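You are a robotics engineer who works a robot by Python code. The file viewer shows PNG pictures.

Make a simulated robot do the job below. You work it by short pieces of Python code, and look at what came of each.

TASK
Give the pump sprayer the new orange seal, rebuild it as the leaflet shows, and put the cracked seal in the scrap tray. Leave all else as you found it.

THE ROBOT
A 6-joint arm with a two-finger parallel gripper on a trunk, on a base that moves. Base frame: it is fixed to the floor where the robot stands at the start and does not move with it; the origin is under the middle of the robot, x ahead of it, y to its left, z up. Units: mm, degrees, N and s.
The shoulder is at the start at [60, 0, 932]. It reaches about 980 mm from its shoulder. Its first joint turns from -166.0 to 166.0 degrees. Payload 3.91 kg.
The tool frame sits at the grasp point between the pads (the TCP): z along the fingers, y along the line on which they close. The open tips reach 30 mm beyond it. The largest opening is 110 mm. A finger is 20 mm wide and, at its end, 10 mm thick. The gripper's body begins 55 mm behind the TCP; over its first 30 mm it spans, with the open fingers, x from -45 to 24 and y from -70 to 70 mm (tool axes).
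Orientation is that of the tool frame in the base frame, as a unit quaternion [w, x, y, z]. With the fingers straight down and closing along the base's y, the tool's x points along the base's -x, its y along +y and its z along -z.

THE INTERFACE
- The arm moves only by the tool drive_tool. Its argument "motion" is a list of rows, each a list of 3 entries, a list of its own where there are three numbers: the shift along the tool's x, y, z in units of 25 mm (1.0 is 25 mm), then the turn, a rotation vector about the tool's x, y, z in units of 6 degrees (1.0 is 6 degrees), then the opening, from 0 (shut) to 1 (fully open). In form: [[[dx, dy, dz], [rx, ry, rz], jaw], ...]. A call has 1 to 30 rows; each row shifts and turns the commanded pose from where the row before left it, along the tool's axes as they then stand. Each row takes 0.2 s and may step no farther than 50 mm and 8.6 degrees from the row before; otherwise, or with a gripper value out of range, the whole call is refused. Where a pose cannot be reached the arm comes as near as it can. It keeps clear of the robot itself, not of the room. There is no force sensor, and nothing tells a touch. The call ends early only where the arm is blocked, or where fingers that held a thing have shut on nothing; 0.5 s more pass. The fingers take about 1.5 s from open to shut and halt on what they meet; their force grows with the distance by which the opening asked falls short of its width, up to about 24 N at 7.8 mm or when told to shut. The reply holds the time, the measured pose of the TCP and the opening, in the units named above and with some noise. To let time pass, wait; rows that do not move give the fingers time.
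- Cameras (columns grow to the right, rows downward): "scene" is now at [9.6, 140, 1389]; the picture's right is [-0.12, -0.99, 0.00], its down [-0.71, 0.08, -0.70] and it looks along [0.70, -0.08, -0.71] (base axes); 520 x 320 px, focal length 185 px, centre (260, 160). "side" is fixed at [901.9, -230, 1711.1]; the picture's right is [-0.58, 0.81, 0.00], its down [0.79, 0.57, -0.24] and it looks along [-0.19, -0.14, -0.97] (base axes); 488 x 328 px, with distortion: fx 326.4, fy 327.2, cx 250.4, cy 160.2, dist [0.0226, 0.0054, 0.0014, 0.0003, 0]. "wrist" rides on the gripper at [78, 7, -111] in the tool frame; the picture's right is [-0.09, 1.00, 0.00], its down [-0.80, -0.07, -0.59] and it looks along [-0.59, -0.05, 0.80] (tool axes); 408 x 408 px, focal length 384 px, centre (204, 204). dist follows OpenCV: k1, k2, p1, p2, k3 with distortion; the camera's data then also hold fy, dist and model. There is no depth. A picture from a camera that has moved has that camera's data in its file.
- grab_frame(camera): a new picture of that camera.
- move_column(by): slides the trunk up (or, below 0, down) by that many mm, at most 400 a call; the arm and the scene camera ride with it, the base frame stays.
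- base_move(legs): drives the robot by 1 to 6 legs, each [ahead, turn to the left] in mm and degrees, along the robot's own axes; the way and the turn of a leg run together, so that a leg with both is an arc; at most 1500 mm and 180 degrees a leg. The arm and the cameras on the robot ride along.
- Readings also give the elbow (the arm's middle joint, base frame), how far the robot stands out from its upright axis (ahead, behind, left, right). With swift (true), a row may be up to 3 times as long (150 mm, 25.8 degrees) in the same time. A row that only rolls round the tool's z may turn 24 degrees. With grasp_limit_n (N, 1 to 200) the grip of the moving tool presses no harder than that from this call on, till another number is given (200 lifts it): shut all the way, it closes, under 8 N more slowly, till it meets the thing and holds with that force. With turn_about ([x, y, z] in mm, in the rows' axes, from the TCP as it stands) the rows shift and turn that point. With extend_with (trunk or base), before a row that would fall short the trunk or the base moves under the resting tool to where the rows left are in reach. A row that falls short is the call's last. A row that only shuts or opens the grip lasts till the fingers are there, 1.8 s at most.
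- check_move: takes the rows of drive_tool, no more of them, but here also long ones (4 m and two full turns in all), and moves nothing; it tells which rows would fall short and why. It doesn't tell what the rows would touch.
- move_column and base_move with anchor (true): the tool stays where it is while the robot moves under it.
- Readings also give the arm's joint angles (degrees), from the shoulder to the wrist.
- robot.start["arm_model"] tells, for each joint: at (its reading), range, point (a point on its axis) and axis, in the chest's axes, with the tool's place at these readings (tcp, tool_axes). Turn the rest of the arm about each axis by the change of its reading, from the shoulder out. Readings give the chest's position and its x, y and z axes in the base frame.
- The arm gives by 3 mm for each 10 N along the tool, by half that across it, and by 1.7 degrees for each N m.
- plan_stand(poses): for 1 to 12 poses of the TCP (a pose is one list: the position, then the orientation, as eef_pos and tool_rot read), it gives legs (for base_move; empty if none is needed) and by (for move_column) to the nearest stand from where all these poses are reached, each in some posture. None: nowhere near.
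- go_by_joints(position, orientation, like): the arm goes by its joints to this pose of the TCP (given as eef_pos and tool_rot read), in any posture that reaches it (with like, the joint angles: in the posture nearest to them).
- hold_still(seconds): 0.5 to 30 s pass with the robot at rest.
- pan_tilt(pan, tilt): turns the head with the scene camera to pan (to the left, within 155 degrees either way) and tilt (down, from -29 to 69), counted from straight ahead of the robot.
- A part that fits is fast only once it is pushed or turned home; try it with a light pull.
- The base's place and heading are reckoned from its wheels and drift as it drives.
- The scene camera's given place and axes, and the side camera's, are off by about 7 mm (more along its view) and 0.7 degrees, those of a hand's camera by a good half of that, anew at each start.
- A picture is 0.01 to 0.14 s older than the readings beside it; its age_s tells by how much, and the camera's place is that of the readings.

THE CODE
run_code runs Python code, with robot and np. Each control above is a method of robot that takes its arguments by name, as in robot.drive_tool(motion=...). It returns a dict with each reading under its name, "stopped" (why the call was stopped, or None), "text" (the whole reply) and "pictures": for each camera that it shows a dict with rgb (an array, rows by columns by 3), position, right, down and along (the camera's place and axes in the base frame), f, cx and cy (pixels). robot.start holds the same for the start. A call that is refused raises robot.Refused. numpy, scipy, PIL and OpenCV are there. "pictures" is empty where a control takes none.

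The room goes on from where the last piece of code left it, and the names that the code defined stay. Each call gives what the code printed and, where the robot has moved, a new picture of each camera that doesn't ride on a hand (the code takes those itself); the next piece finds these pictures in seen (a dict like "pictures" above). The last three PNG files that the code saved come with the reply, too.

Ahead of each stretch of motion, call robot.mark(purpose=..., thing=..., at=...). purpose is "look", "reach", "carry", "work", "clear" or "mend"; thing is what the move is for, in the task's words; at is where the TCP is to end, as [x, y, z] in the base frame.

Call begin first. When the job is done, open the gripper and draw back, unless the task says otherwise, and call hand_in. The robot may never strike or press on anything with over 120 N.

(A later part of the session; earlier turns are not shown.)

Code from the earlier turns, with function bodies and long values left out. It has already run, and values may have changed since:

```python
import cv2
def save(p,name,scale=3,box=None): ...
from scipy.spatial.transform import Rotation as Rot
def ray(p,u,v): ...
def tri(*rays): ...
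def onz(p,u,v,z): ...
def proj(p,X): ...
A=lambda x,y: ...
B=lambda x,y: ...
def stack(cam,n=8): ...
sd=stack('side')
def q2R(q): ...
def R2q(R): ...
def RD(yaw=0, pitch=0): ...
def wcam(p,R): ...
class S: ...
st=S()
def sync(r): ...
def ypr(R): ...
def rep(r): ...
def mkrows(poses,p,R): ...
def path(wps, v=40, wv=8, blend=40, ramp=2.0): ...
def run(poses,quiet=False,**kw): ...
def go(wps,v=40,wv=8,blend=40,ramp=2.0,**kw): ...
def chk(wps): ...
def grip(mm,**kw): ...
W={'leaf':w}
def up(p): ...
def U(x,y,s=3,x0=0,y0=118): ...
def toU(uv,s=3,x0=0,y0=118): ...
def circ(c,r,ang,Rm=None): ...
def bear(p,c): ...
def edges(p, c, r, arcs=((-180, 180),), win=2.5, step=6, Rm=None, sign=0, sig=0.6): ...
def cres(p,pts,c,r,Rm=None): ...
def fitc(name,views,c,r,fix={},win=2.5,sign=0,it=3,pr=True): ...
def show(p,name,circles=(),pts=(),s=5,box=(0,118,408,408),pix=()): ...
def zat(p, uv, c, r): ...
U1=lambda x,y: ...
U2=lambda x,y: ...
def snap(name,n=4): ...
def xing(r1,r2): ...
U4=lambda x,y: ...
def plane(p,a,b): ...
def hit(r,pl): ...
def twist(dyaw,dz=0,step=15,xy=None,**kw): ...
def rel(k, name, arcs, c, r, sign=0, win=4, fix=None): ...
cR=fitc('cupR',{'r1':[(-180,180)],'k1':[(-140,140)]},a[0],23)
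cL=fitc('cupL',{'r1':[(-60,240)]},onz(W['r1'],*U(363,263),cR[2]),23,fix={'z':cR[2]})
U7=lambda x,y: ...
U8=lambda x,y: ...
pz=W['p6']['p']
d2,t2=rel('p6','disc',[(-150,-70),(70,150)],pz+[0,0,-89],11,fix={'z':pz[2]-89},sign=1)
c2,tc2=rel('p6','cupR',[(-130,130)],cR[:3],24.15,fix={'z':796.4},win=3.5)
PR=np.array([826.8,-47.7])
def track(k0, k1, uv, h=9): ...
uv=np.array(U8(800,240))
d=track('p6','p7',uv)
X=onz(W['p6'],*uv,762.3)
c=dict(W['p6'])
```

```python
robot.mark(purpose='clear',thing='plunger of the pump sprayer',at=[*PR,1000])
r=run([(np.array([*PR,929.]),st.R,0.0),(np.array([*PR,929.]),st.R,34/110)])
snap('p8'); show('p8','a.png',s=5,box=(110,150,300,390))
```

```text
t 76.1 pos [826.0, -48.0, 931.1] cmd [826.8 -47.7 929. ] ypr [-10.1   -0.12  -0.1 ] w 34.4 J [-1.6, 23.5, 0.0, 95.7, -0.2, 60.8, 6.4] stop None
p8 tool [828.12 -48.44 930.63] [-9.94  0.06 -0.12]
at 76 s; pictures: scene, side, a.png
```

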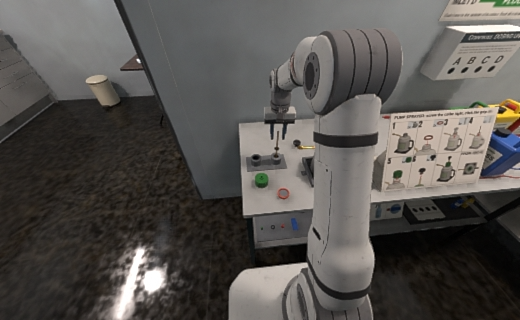

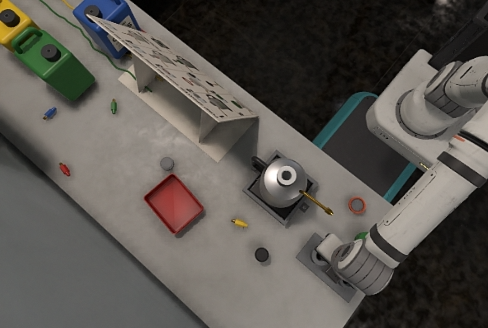

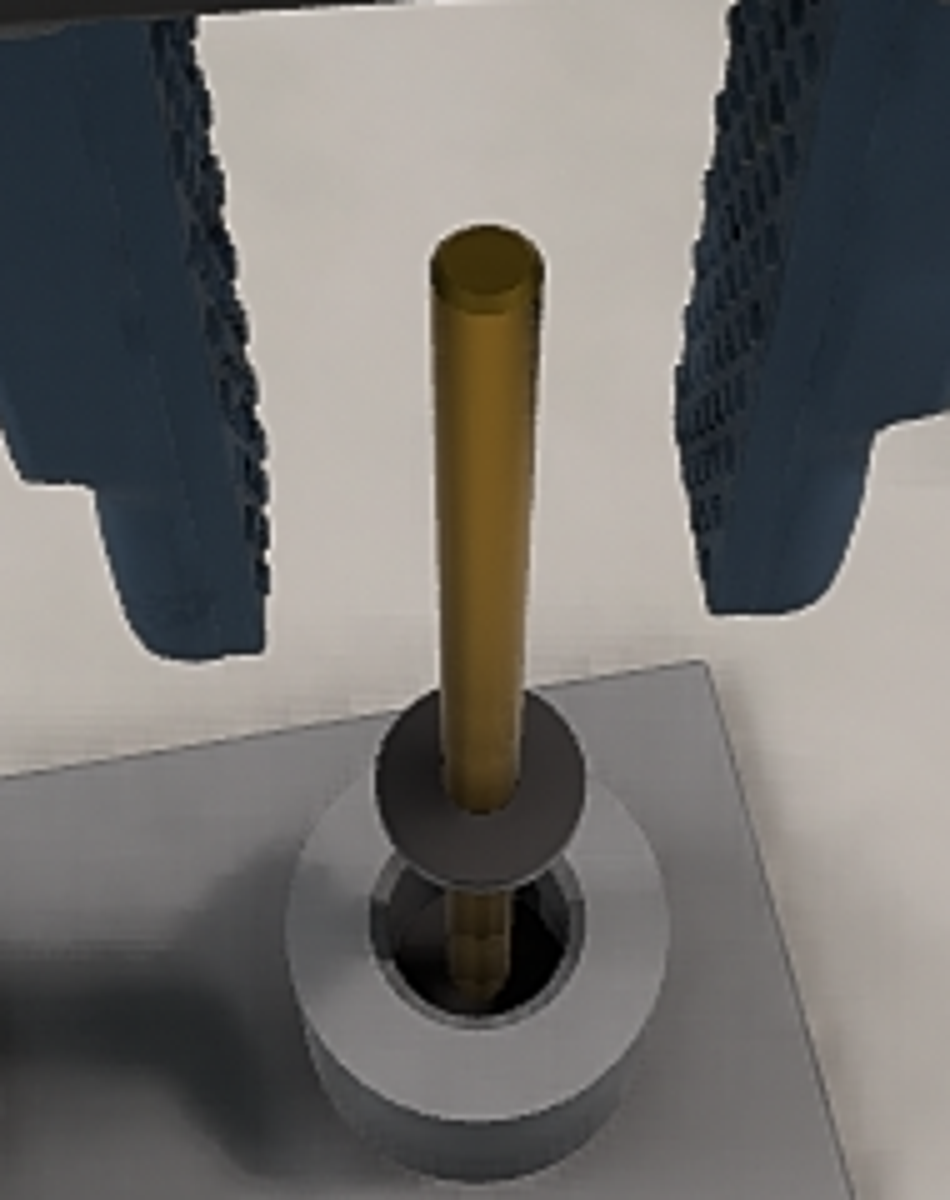

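```python
AX=np.array([732.4,-241.5])
robot.mark(purpose='reach',thing='barrel of the pump sprayer',at=[*AX,964])
r=go([((*PR,1015),None,40,30),((*AX,1025),None,60),((*AX,975),None,60,22)],blend=40)
snap('b1')
x,t=rel('b1','flange',[(-180,40),(120,180)],(*W['b1']['p'][:2],942),23.04,sign=-1,win=4)
x2,t=rel('b1','borech',[(-180,180)],x[:3],13.76,sign=1,win=2)
x3,t=rel('b1','tank_sh',[(-100,100)],(*x[:2],891),52.7,sign=-1)
show('b1','a.png',[x,x2,x3],s=5,box=(90,170,320,400))
```

```text
t 79.2 pos [731.9, -242.0, 974.7] cmd [ 732.4 -241.5  975. ] ypr [-1.033e+01 -1.100e-01  1.000e-02] w 60.1 J [22.3, 15.6, 0.0, 100.0, 0.0, 64.2, -17.1] stop None
b1 tool [ 733.26 -240.3   974.73] [-10.27  -0.17  -0.04]
b1 flange world [ 732.74 -241.19  941.31   23.04] tool [ 0.45 -0.94 33.42] n 32
b1 borech world [ 732.39 -241.06  942.04   13.76] tool [ 0.81 -0.88 32.69] n 54
b1 tank_sh world [ 732.9  -240.42  890.58   52.7 ] tool [ 0.58 -0.12 84.16] n 23
at 79 s; pictures: scene, side, a.png
```

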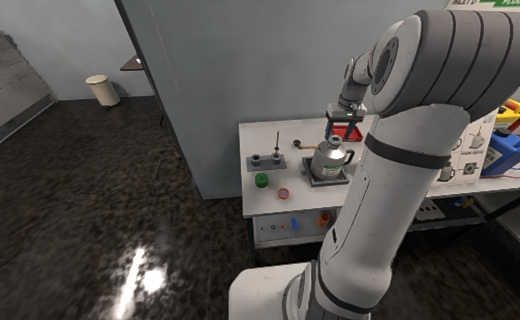

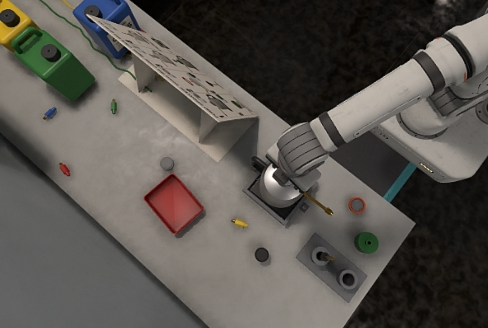

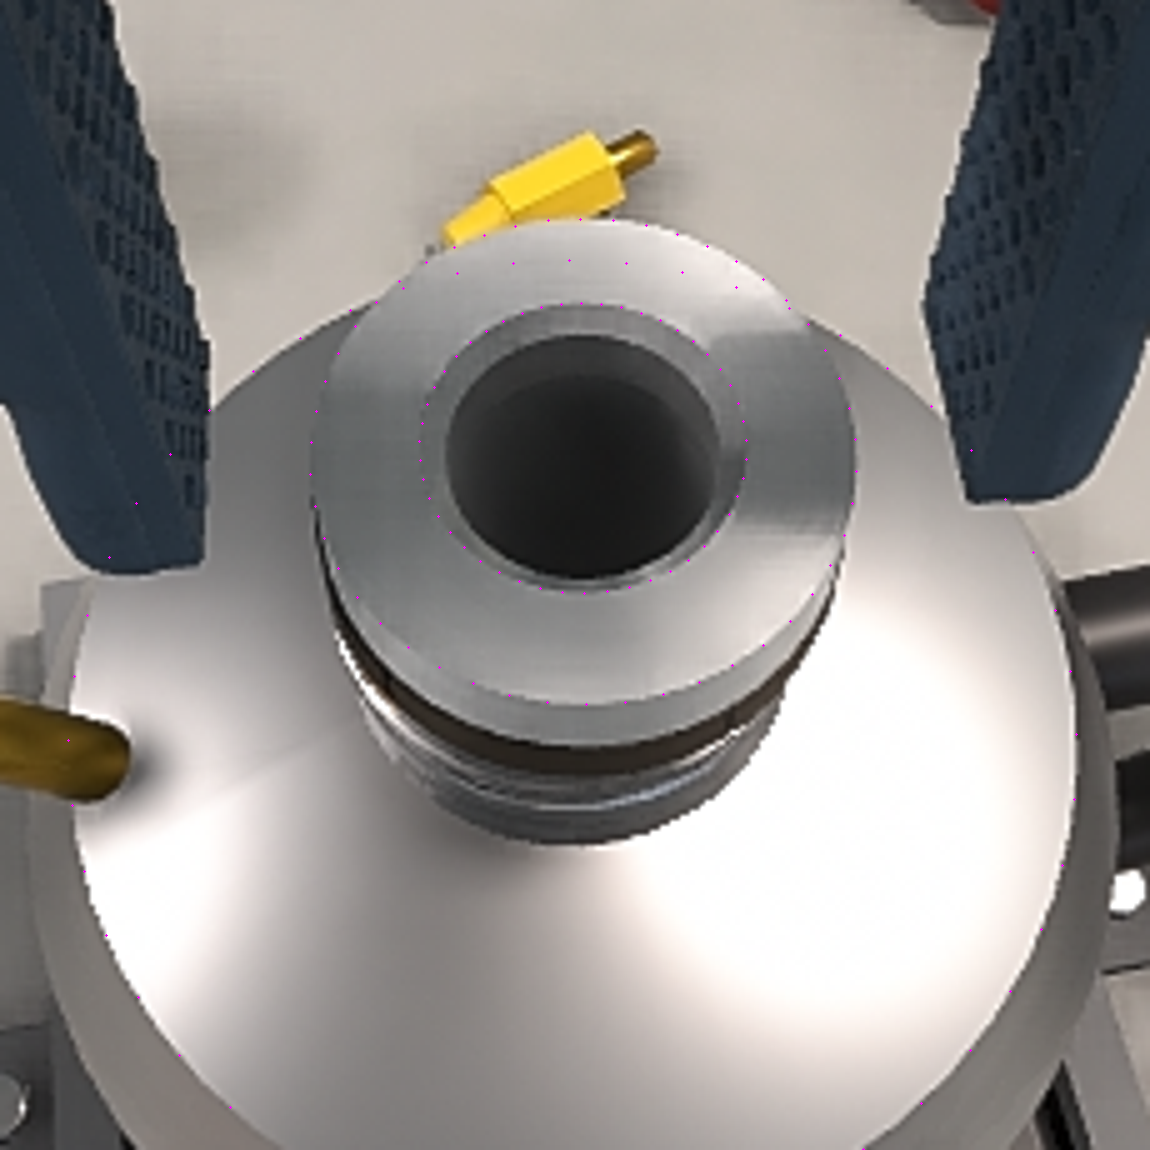

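```python
AX=np.array([732.0,-241.7])
r=go([((*AX,964.2),None,55)],v=6,ramp=1)
r=grip(0)
snap('b2')
x,t=rel('b2','borech',[(-180,180)],(*W['b2']['p'][:2],942),13.76,sign=1,win=4)
robot.mark(purpose='carry',thing='barrel of the pump sprayer',at=[835,41.5,906])
r=go([((*AX,1010),)],v=12)
snap('b3')
x,t=rel('b3','borech',[(-180,180)],W['b3']['p']-[0,0,22],13.76,sign=1,win=4)
save(np.hstack([up(W[k])[170:400,110:300] for k in ('b2','b3')]),'a.png',4)
s=stack('scene',4); save(s,'b.png',10,(300,80,380,165))
```

```text
t 80.2 pos [732.0, -242.7, 965.4] cmd [ 732.  -241.7  964.2] ypr [-1.033e+01 -1.100e-01  1.000e-02] w 55.3 J [22.3, 16.1, 0.0, 101.1, 0.0, 62.7, -17.2] stop None
t 81.3 pos [732.5, -243.2, 966.1] cmd [ 732.  -241.7  964.2] ypr [-10.21  -0.12  -0.1 ] w 44.1 J [22.3, 16.2, 0.0, 100.8, 0.0, 62.9, -17.4] stop None
b2 tool [ 733.64 -242.76  965.05] [-1.01e+01 -1.10e-01  1.00e-02]
b2 borech world [ 736.26 -244.1   937.14   13.76] tool [-2.76 -0.86 27.92] n 37
t 82.8 pos [731.7, -242.9, 1012.4] cmd [ 732.  -241.7 1010. ] ypr [-10.21  -0.12  -0.1 ] w 44.1 J [22.3, 14.1, 0.0, 96.3, 0.0, 69.5, -17.4] stop None
b3 tool [ 733.03 -242.35 1010.94] [-10.02  -0.03   0.05]
b3 borech world [ 735.24 -243.78  983.5    13.76] tool [-2.41 -1.05 27.44] n 38
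at 83 s; pictures: scene, side, a.png, b.png
```

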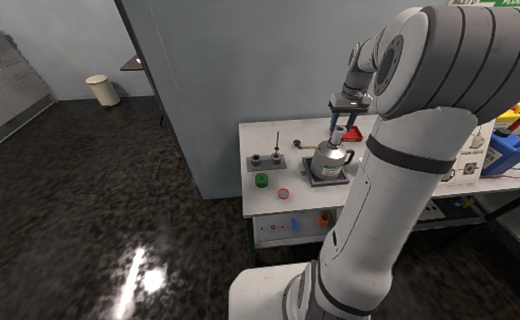

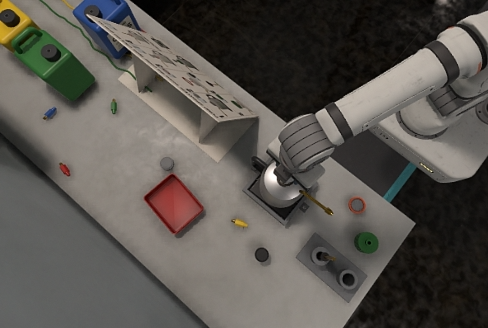

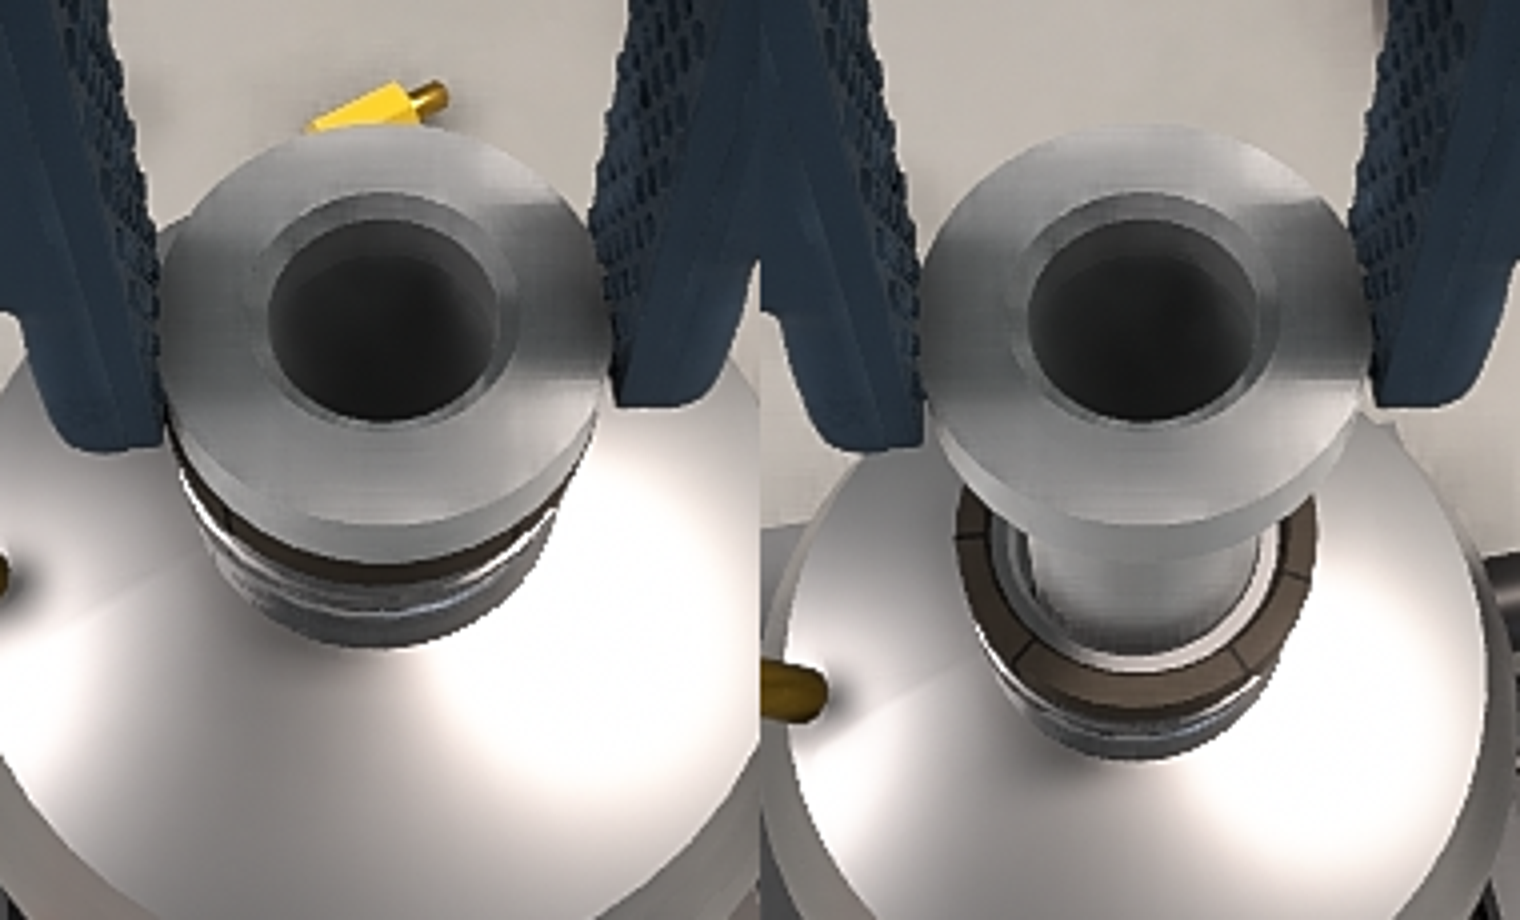

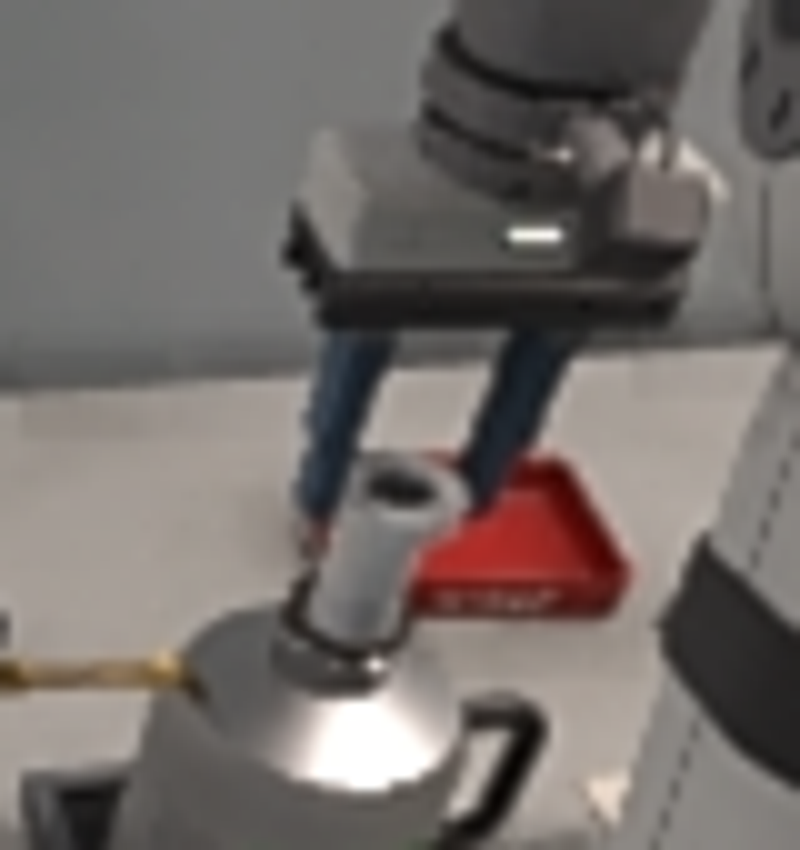

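```python
r=go([((*AX,1115),)],v=22)
snap('b4')
for k in ('b2','b3','b4'): xb,tb=rel(k,'borech',[(-180,180)],W[k]['p']-[0,0,23],13.76,sign=1,win=1.5)
so,_=rel('b4','oldseal',[(-130,-60),(60,130)],(*AX,933),23,fix={'z':933},sign=1,win=3)
show('b4','a.png',[xb,so],s=6,box=(130,190,280,408))
s=stack('scene',4); sB=s; save(s,'b.png',10,(300,70,380,165))
```

```text
t 84.6 pos [732.8, -242.4, 1117.0] cmd [ 732.  -241.7 1115. ] ypr [-10.21  -0.12  -0.1 ] w 44.1 J [22.3, 12.5, 0.0, 82.1, 0.0, 85.3, -17.3] stop None
b4 tool [ 732.   -242.67 1116.54] [-10.04  -0.03  -0.  ]
b2 borech world [ 736.57 -243.91  936.68   13.76] tool [-3.04 -0.62 28.38] n 38
b3 borech world [ 736.   -243.62  982.41   13.76] tool [-3.14 -0.76 28.53] n 38
b4 borech world [ 734.91 -243.75 1088.01   13.76] tool [-3.05 -0.55 28.53] n 33
b4 oldseal world [ 730.25 -242.75  933.     23.23] tool [  1.8   -0.38 183.54] n 24
at 85 s; pictures: scene, side, a.png, b.png
```

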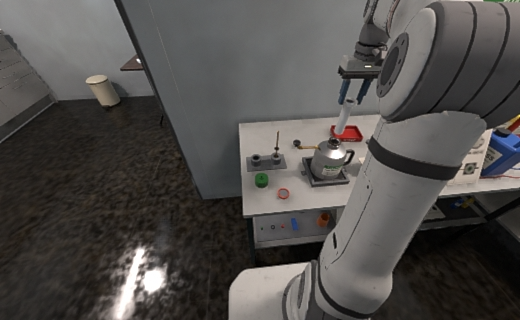

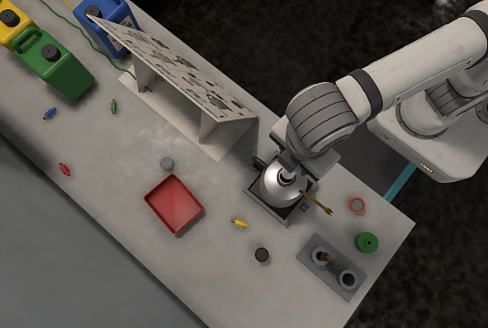

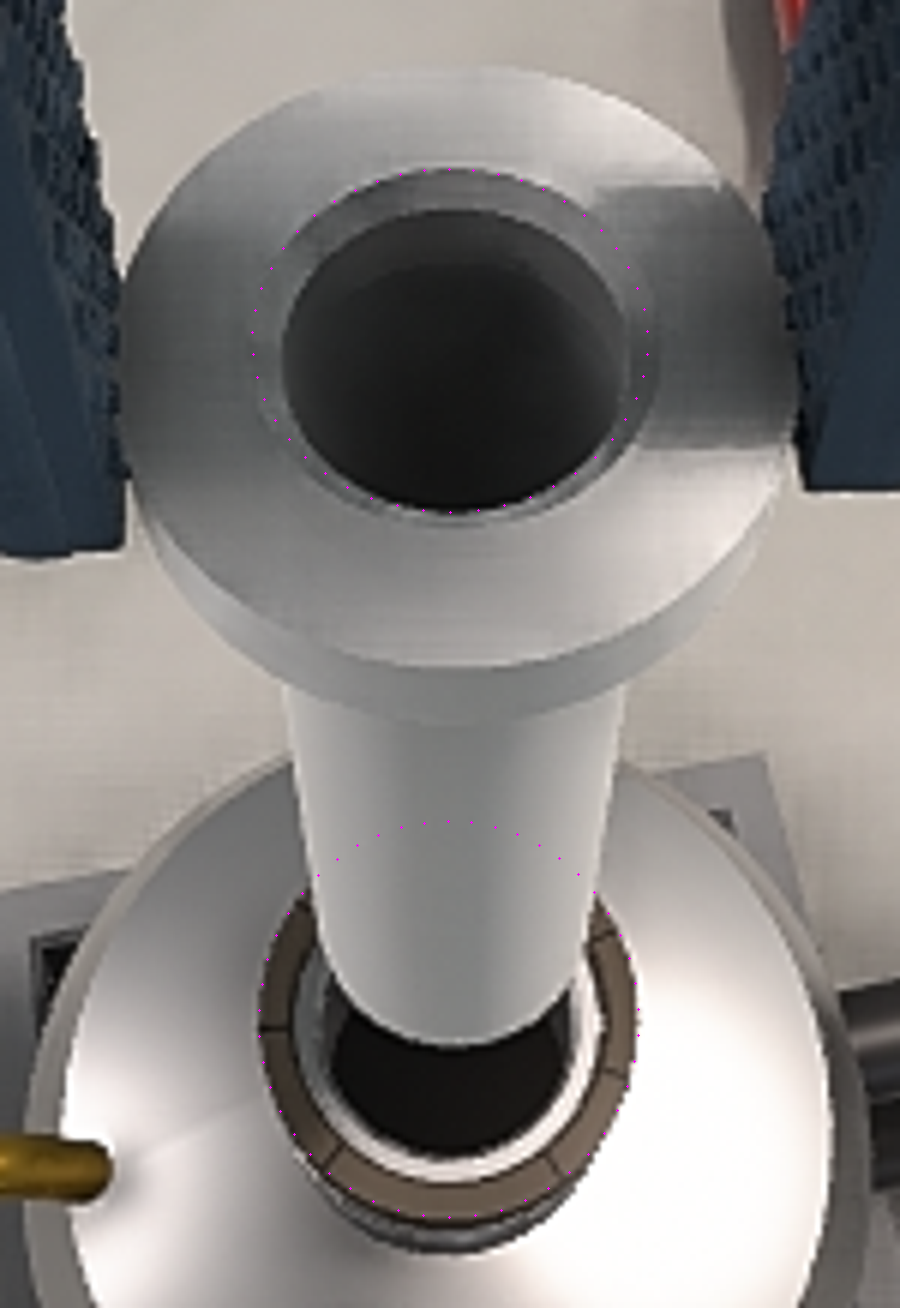

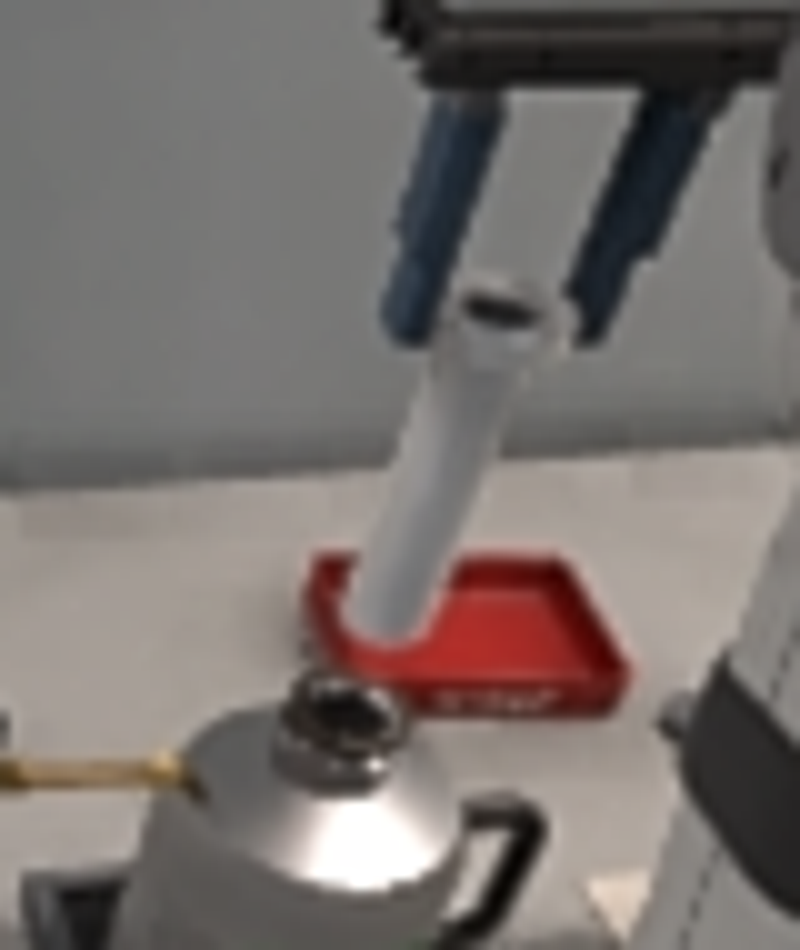

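```python
U6=lambda x,y:U(x,y,6,130,190)
xb1,tb1=rel('b1','bore',[(-180,180)],W['b1']['p']-[0.6,0.9,35.1],11.6,sign=1,win=2,fix={'z':W['b1']['p'][2]-35.1})
RB=xb1[3]
for k in ('b2','b4'): xb,tb=rel(k,'bore',[(-180,180)],W[k]['p']-[0,.7,25],RB,sign=1,win=3)
pz=W['b4']['p']; LB=pz[2]-zat(W['b4'],U6(452,1046),xb,15); print('barrel bottom at tool z',LB)
bb,tbb=rel('b4','bbot',[(-70,70)],(*xb[:2],pz[2]-LB),15,fix={'z':pz[2]-LB,'r':15},sign=-1,win=2)
r=go([((748,-70,1112),),((834.8,42.3,1085),),((834.8,42.3,796.4+LB+9),None,None,28)],blend=60)
snap('b5')
pz=W['b5']['p']
xb,tb=rel('b5','bore',[(-180,180)],pz-[0,.7,25],RB,sign=1,win=3)
bb,tbb=rel('b5','bbot',[(-50,50)],(*xb[:2],pz[2]-LB),15,fix={'z':pz[2]-LB,'r':15},sign=-1,win=2)
c2,tc2=rel('b5','cupL',[(-130,130)],cL[:3],24.15,fix={'z':796.4},win=3.5)
show('b5','a.png',[xb,bb,c2],s=6,box=(130,190,280,408))
```

```text
b1 bore world [ 732.62 -241.15  939.63   11.71] tool [ 0.58 -0.92 35.1 ] n 58
b2 bore world [ 732.69 -243.13  940.28   11.71] tool [ 0.92 -0.53 24.77] n 58
b4 bore world [ 731.04 -243.05 1091.72   11.71] tool [ 0.89 -0.55 24.82] n 56
barrel bottom at tool z 143.63793797187725
b4 bbot world [ 730.9  -243.53  972.9    15.  ] tool [  1.    -1.04 143.64] n 23
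t 87.8 pos [835.7, 42.0, 950.6] cmd [834.8  42.3 949. ] ypr [-10.21  -0.12  -0.1 ] w 44.1 J [-11.1, 23.6, 0.0, 92.2, 0.0, 64.1, 16.1] stop None
b5 tool [836.12  41.99 950.21] [-10.09  -0.09   0.08]
b5 bore world [835.27  41.6  925.27  11.71] tool [ 0.8  -0.57 24.94] n 58
b5 bbot world [835.19  41.37 806.57  15.  ] tool [  1.02  -0.97 143.64] n 17
b5 cupL world [835.35  40.63 796.4   24.17] tool [  0.75  -1.68 153.81] n 39
at 88 s; pictures: scene, side, a.png
```

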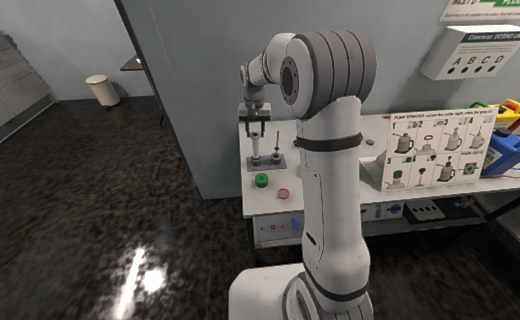

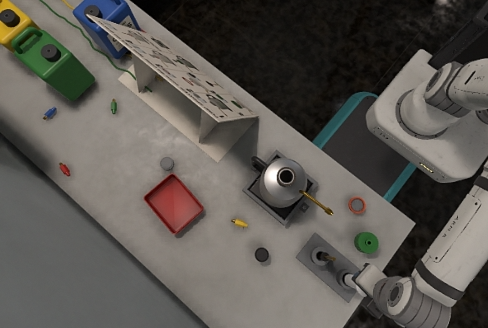

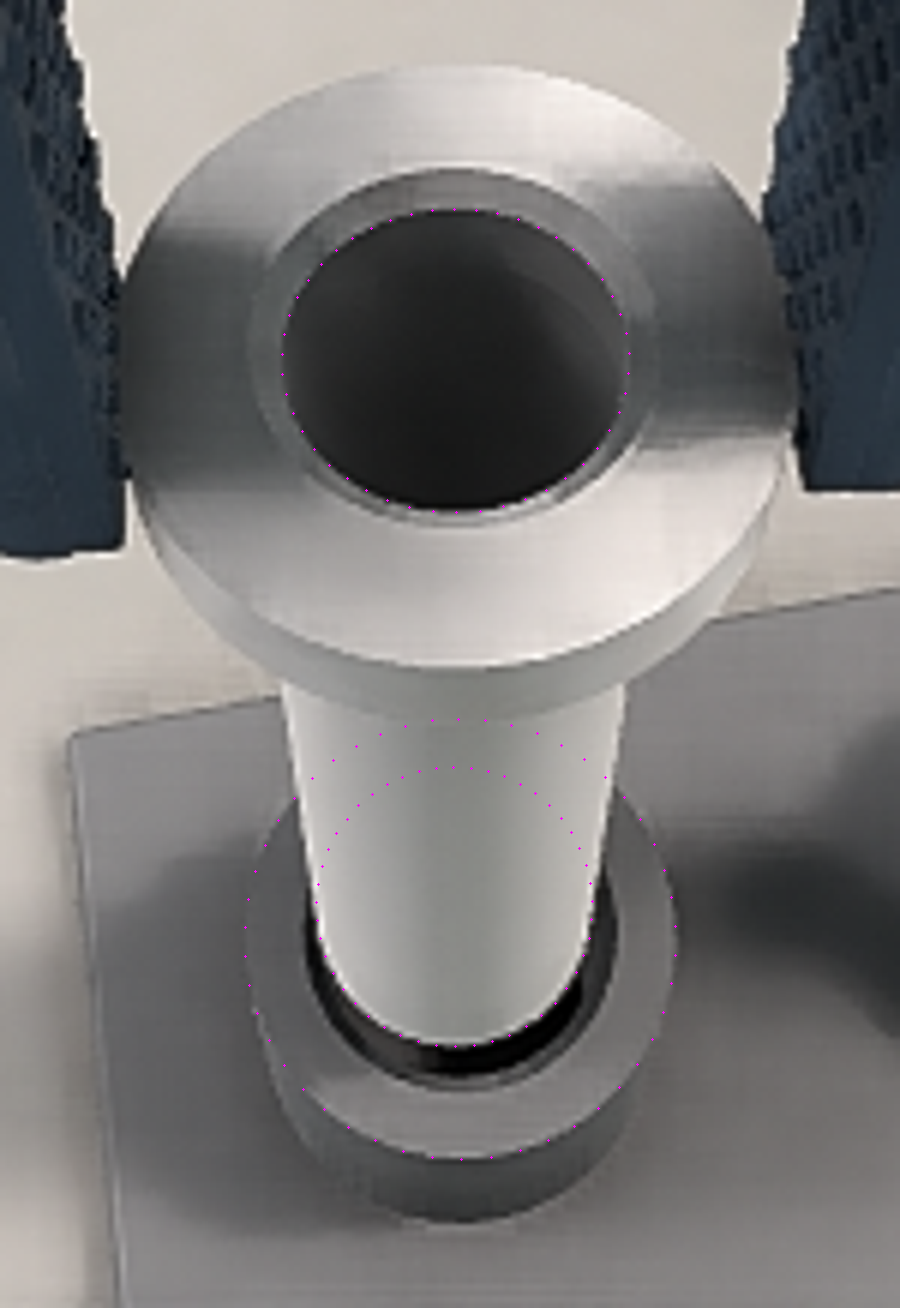

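```python
PL=np.array([834.9,41.5])
r=go([((*PL,945),None,None,3),((*PL,932),None,None,4),((*PL,911),None,None,8),((*PL,904.5),None,None,3)],blend=0,ramp=1)
snap('b6')
pz=W['b6']['p']
xb,tb=rel('b6','bore',[(-180,180)],pz-[0,.7,25],RB,sign=1,win=3)
c2,tc2=rel('b6','cupL',[(-130,130)],cL[:3],24.17,win=3.5)
show('b6','a.png',[xb,c2],s=6,box=(130,190,280,408))
```

```text
t 90.2 pos [837.3, 40.5, 909.7] cmd [834.9  41.5 904.5] ypr [-10.21  -0.24  -0.09] w 44.1 J [-11.0, 26.0, 0.0, 95.2, -0.1, 58.6, 15.9] stop None
b6 tool [836.53  40.3  909.74] [-10.11  -0.26   0.07]
b6 bore world [835.73  39.91 884.89  11.71] tool [ 0.84 -0.55 24.85] n 57
b6 cupL world [835.02  40.17 797.32  24.17] tool [  1.97  -0.52 112.41] n 38
at 90 s; pictures: scene, side, a.png
```

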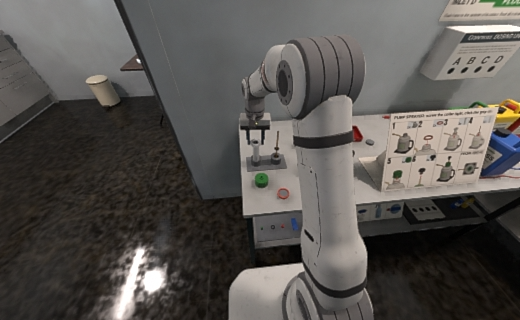

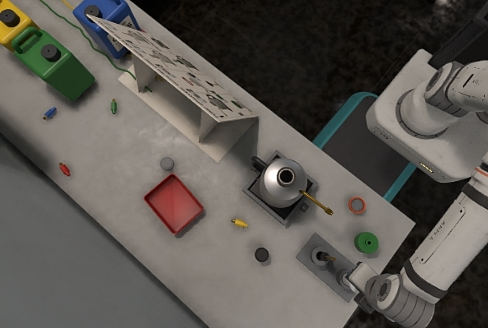

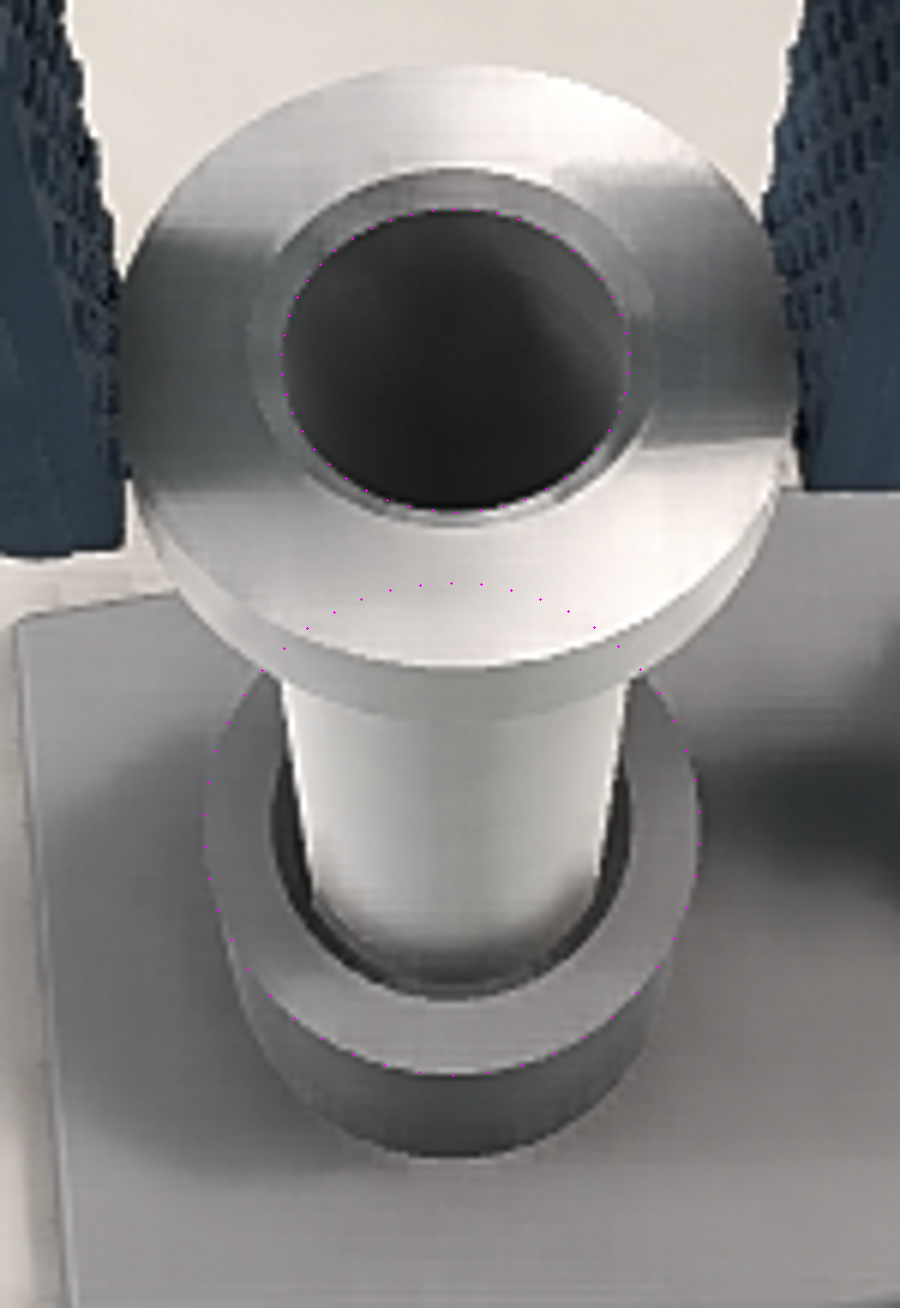

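```python
robot.mark(purpose='clear',thing='barrel of the pump sprayer',at=[*PL,990])
r=run([(np.array([*PL,907.5]),st.R,0.0),(np.array([*PL,907.5]),st.R,59/110)])
snap('b7'); xb7,tb7=rel('b7','bore',[(-180,180)],W['b7']['p']-[0,.7,24],RB,sign=1,win=4)
robot.mark(purpose='reach',thing='cracked seal',at=[*AX,956])
r=go([((*PL,1020),None,60,32),((*AX,1020),RD(-15),60),((*AX,968),None,60,22)],blend=40)
snap('s1')
pz=W['s1']['p']
x,t=rel('s1','oldseal',[(80,280)],(*pz[:2],933),23.1,sign=1,win=4,fix={'z':933})
x3,t=rel('s1','tank_sh',[(-100,100)],(*x[:2],891),52.7,sign=-1)
show('s1','a.png',[x],s=8,box=(130,200,280,350))
```

```text
t 90.9 pos [836.0, 41.7, 909.3] cmd [834.9  41.5 907.5] ypr [-10.1   -0.34   0.03] w 58.8 J [-11.0, 26.0, 0.0, 95.4, -0.1, 58.3, 15.9] stop None
b7 tool [834.94  40.41 909.24] [-10.13  -0.24  -0.07]
b7 bore world [834.88  39.76 885.51  11.71] tool [ 0.04 -0.63 23.73] n 59
t 94.3 pos [731.2, -239.5, 969.1] cmd [ 732.  -241.7  968. ] ypr [-14.82  -0.21   0.14] w 58.8 J [22.2, 15.9, 0.0, 100.6, 0.2, 63.3, -12.6] stop None
s1 tool [ 732.9  -240.31  968.53] [-14.78  -0.18   0.18]
s1 oldseal world [ 732.28 -241.59  933.     23.34] tool [ 0.39 -1.51 35.52] n 33
s1 tank_sh world [ 732.45 -241.46  890.77   52.7 ] tool [ 0.39 -1.48 77.75] n 24
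at 94 s; pictures: scene, side, a.png
```

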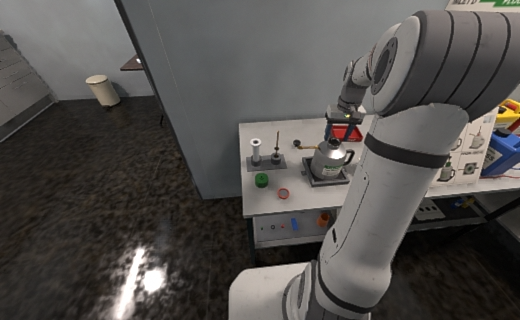

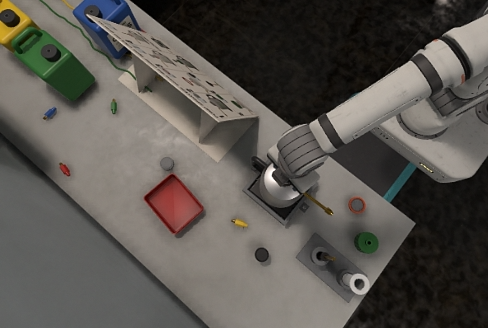

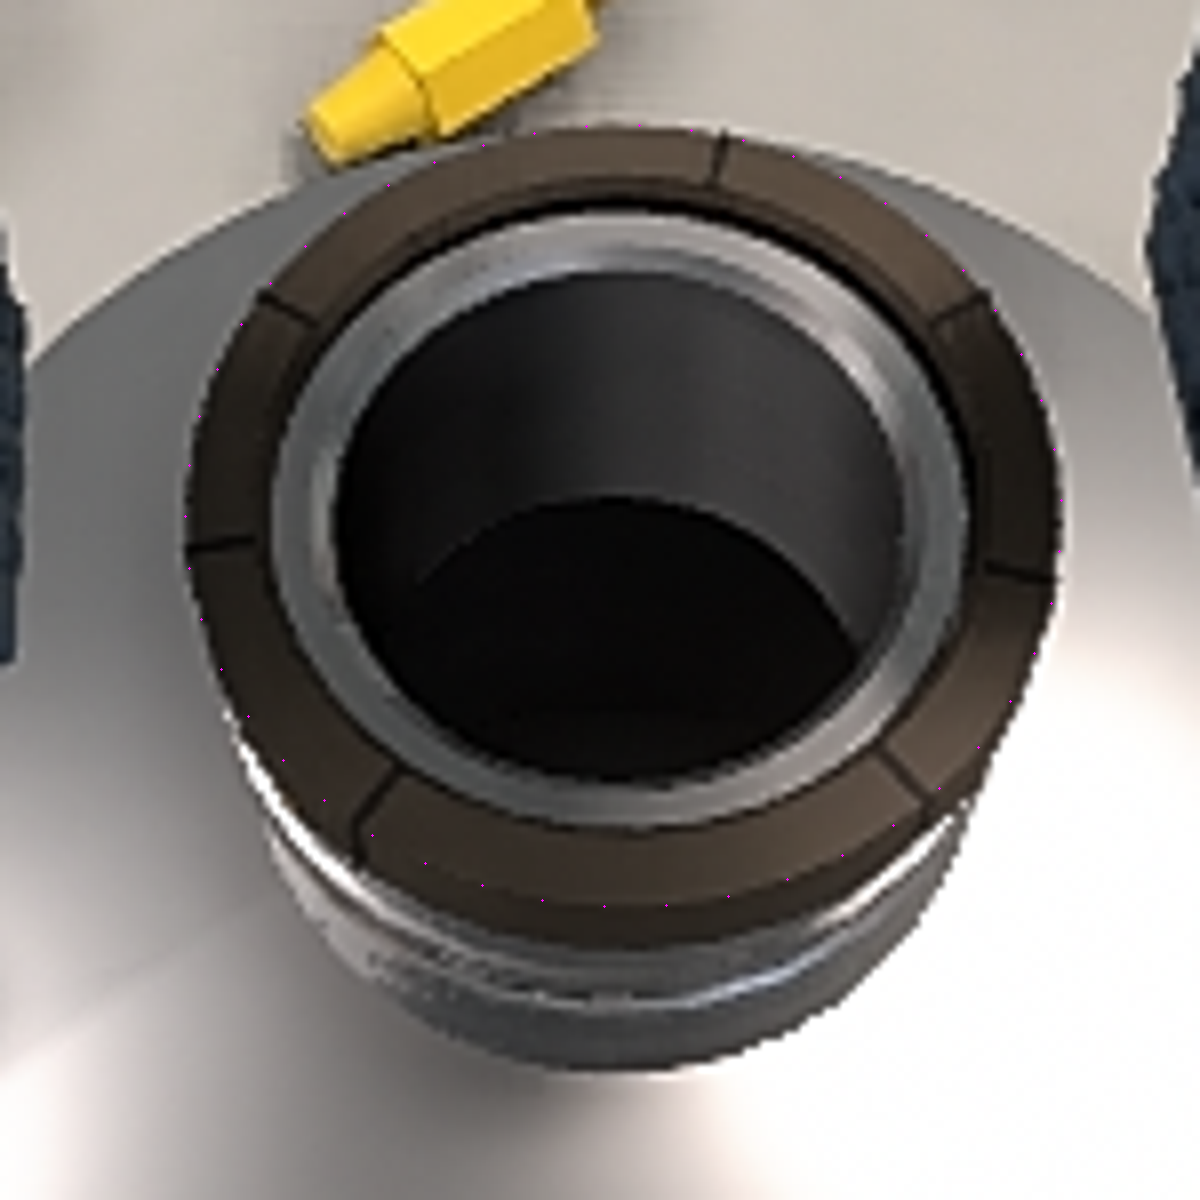

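```python
U8s=lambda x,y:U(x,y,8,130,200)
print('seal top/bot',zat(W['s1'],U8s(620,906),x,23.2),zat(W['s1'],U8s(620,953),x,23.2))
xn,tn=rel('s1','neckbore',[(-180,180)],(*x[:2],929),15.6,sign=1,win=4,fix={'z':929})
xs,ts=rel('s1','spigot',[(90,270)],(*x[:2],931),18.4,sign=-1,win=3,fix={'z':931})
xi,ti=rel('s1','sealin',[(-80,80)],(*x[:2],933),18.8,sign=-1,win=2,fix={'z':933})
show('k6','a.png',s=4,box=(220,130,408,270));show('k1','b.png',s=4,box=(270,220,408,360));show('p4','c.png',s=4,box=(220,130,408,290))
```

```text
seal top/bot 932.7 926.2
s1 neckbore world [ 732.47 -241.55  929.     15.74] tool [ 0.23 -1.44 39.52] n 57
s1 spigot world [ 732.27 -241.4   931.     18.7 ] tool [ 0.45 -1.34 37.52] n 30
s1 sealin world [ 731.72 -241.28  933.     18.66] tool [ 1.   -1.36 35.52] n 27
at 94 s; pictures: a.png, b.png, c.png
```

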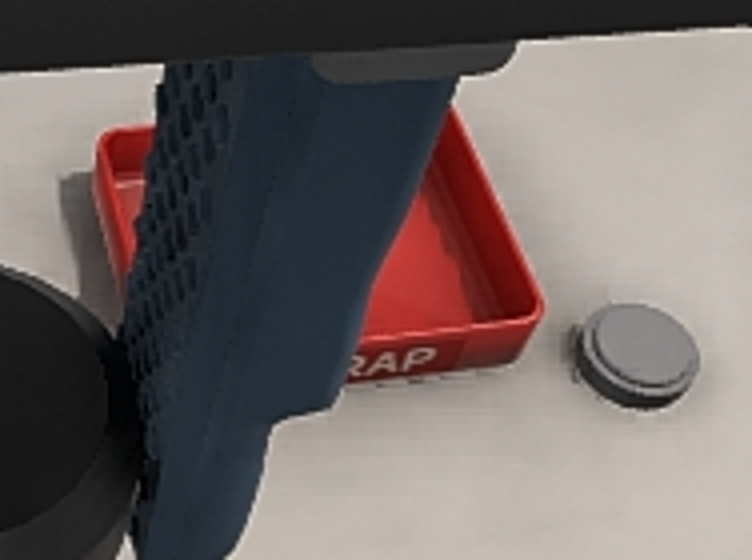

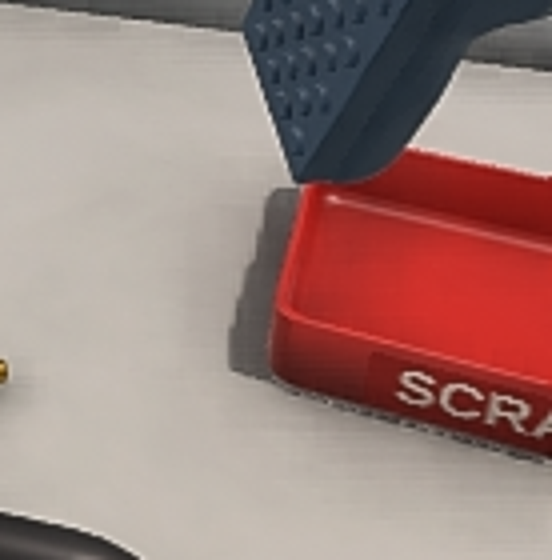

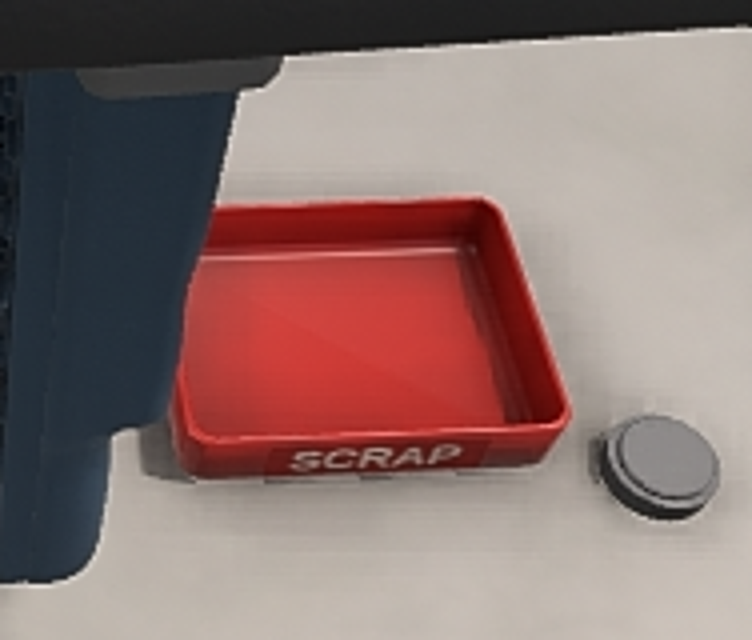

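```python
Ut=lambda x,y:U(x,y,4,220,130)
a=tri(ray(W['p4'],*Ut(195,438)),ray(W['k1'],*U(280,312,4,270,220)));print(a)
zt=786
TC=np.array([onz(W['p4'],*Ut(192,442),zt),onz(W['p4'],*Ut(573,424),zt),onz(W['p4'],*Ut(495,197),zt),onz(W['k6'],*Ut(96,129),zt)]);print(TC,TC.mean(0))
r=go([((731.8,-242.4,956.5),None,55)],v=6,ramp=1)
r=grip(0)
snap('s2')
robot.mark(purpose='carry',thing='cracked seal',at=[945,-450,795])
r=go([((731.8,-242.4,976),)],v=6,ramp=1)
snap('s3')
for k in ('s2','s3'):
    pz=W[k]['p']
    x,t=rel(k,'oldseal',[(110,250)],pz-[0,.6,24],23.3,sign=1,win=4,fix={'z':pz[2]-24})
    xn,tn=rel(k,'neckbore',[(-180,180)],(*pz[:2],929),15.74,sign=1,win=4)
    x3,t=rel(k,'tank_sh',[(-100,100)],(*x[:2],891),52.7,sign=-1)
save(np.hstack([up(W[k])[185:365,125:285] for k in ('s2','s3')]),'a.png',5)
```

```text
(array([ 904.9, -384.4,  790.2]), [1.3, 1.3])
[[ 905.4 -382.9  786. ]
 [ 877.1 -517.8  786. ]
 [ 981.2 -540.5  786. ]
 [1014.1 -407.   786. ]] [ 944.45 -462.05  786.  ]
t 95.2 pos [732.9, -242.5, 957.3] cmd [ 731.8 -242.4  956.5] ypr [-14.82  -0.2    0.26] w 56.2 J [22.4, 16.6, 0.0, 101.6, 0.2, 61.7, -12.8] stop None
t 96.6 pos [733.0, -242.0, 957.1] cmd [ 731.8 -242.4  956.5] ypr [-14.82  -0.31   0.27] w 44.5 J [22.3, 16.6, 0.0, 101.6, 0.3, 61.6, -12.7] stop None
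s2 tool [ 733.74 -242.84  955.96] [-14.81  -0.21   0.19]
t 97.8 pos [730.7, -242.4, 979.7] cmd [ 731.8 -242.4  976. ] ypr [-14.95  -0.31   0.27] w 44.5 J [22.4, 15.5, 0.0, 99.8, 0.3, 64.5, -12.8] stop None
s3 tool [ 732.13 -242.67  977.79] [-14.9   -0.23   0.19]
s2 oldseal world [ 732.76 -243.1   931.96   23.47] tool [ 0.97 -0.58 23.99] n 24
s2 neckbore world [ 733.19 -242.78  928.5    15.74] tool [ 0.65 -0.17 27.46] n 58
s2 tank_sh world [ 733.3  -242.77  890.08   52.7 ] tool [ 0.68 -0.27 65.88] n 26
s3 oldseal world [ 731.32 -242.98  953.79   23.32] tool [ 0.8  -0.59 24.  ] n 24
s3 neckbore world [ 729.17 -240.94  934.66   15.74] tool [ 3.48  0.77 43.12] n 38
s3 tank_sh world [ 732.43 -242.1   891.15   52.7 ] tool [ 0.2   0.34 86.63] n 24
at 98 s; pictures: scene, side, a.png
```

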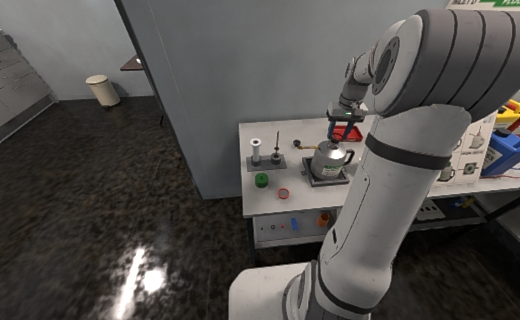

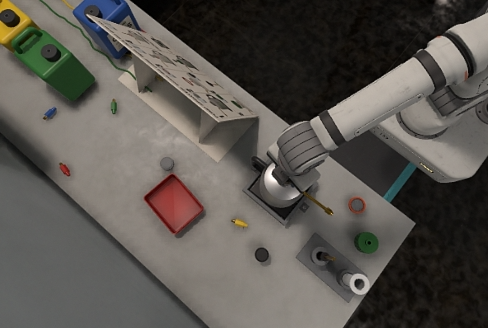

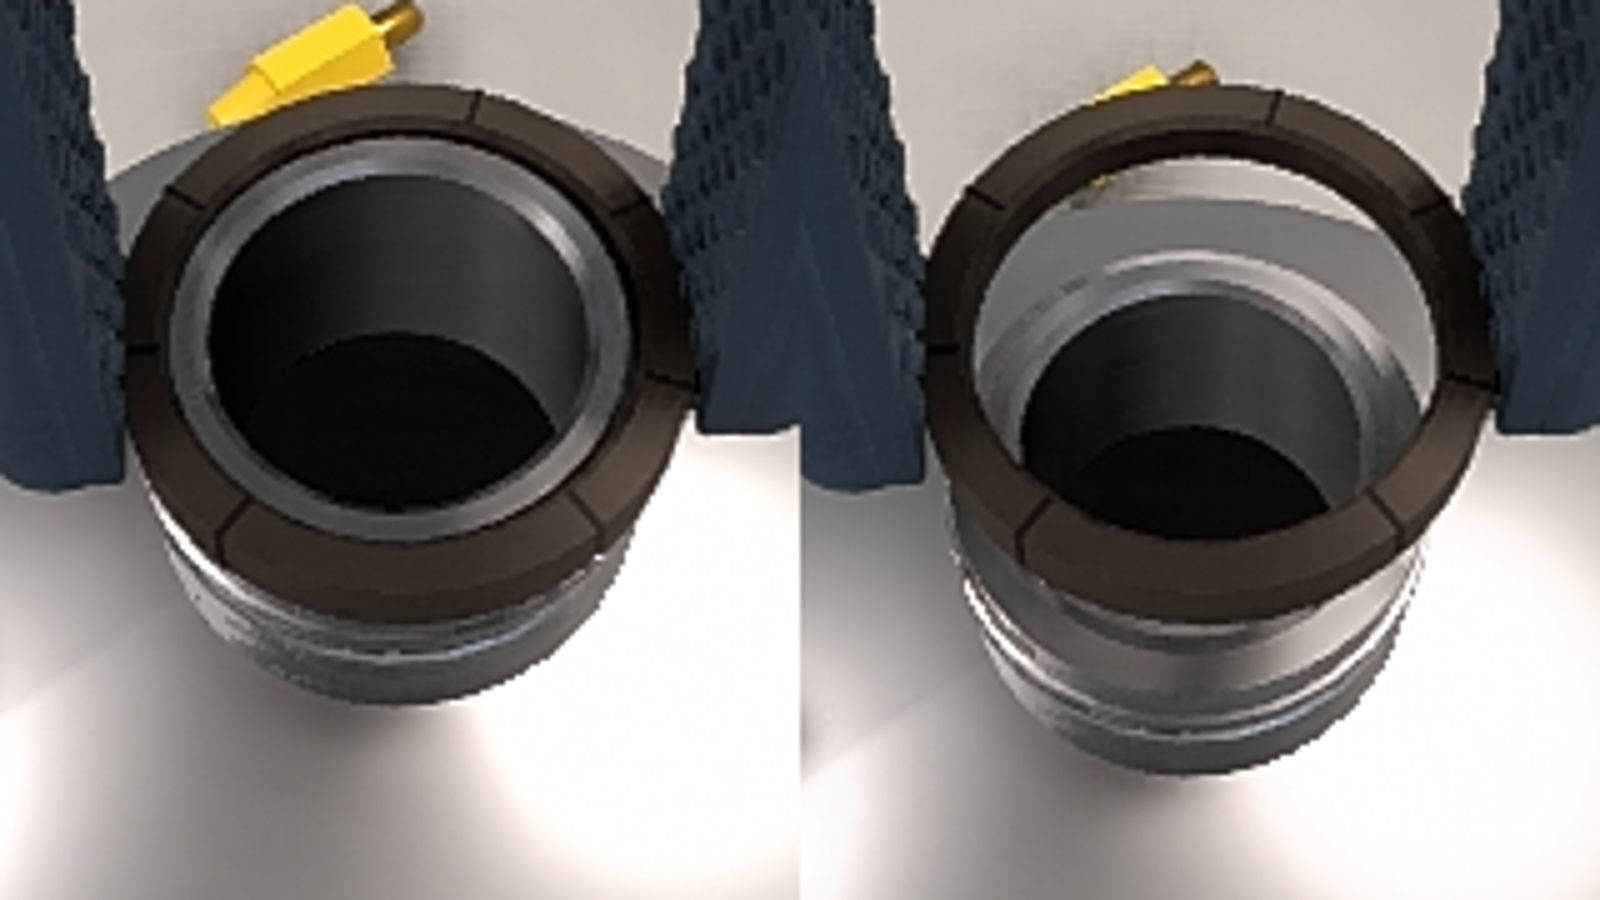

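```python
print('support',onz(sd,199.6,142.6,760),onz(sd,218,162,760))
def tilt(R,bearing,deg): 
    b=np.radians(bearing); return Rot.from_rotvec(np.radians(deg)*np.array([np.sin(b),-np.cos(b),0]))*R
QT=tilt(RD(-17),-32,13); print(QT.apply([0,0,1]))
wp=[((890,-365,965),tilt(RD(-16),-32,11)),((937,-448,870),QT),((937,-448,820),QT,None,22)]
chk([a[:2] for a in wp]+[((937,-448,794),QT)])
```

```text
support [ 759.3 -522.1  760. ] [ 775.  -440.3  760. ]
[ 0.19076931 -0.1192059  -0.97437006]
every row is in reach
at 98 s; pictures: scene, side
```

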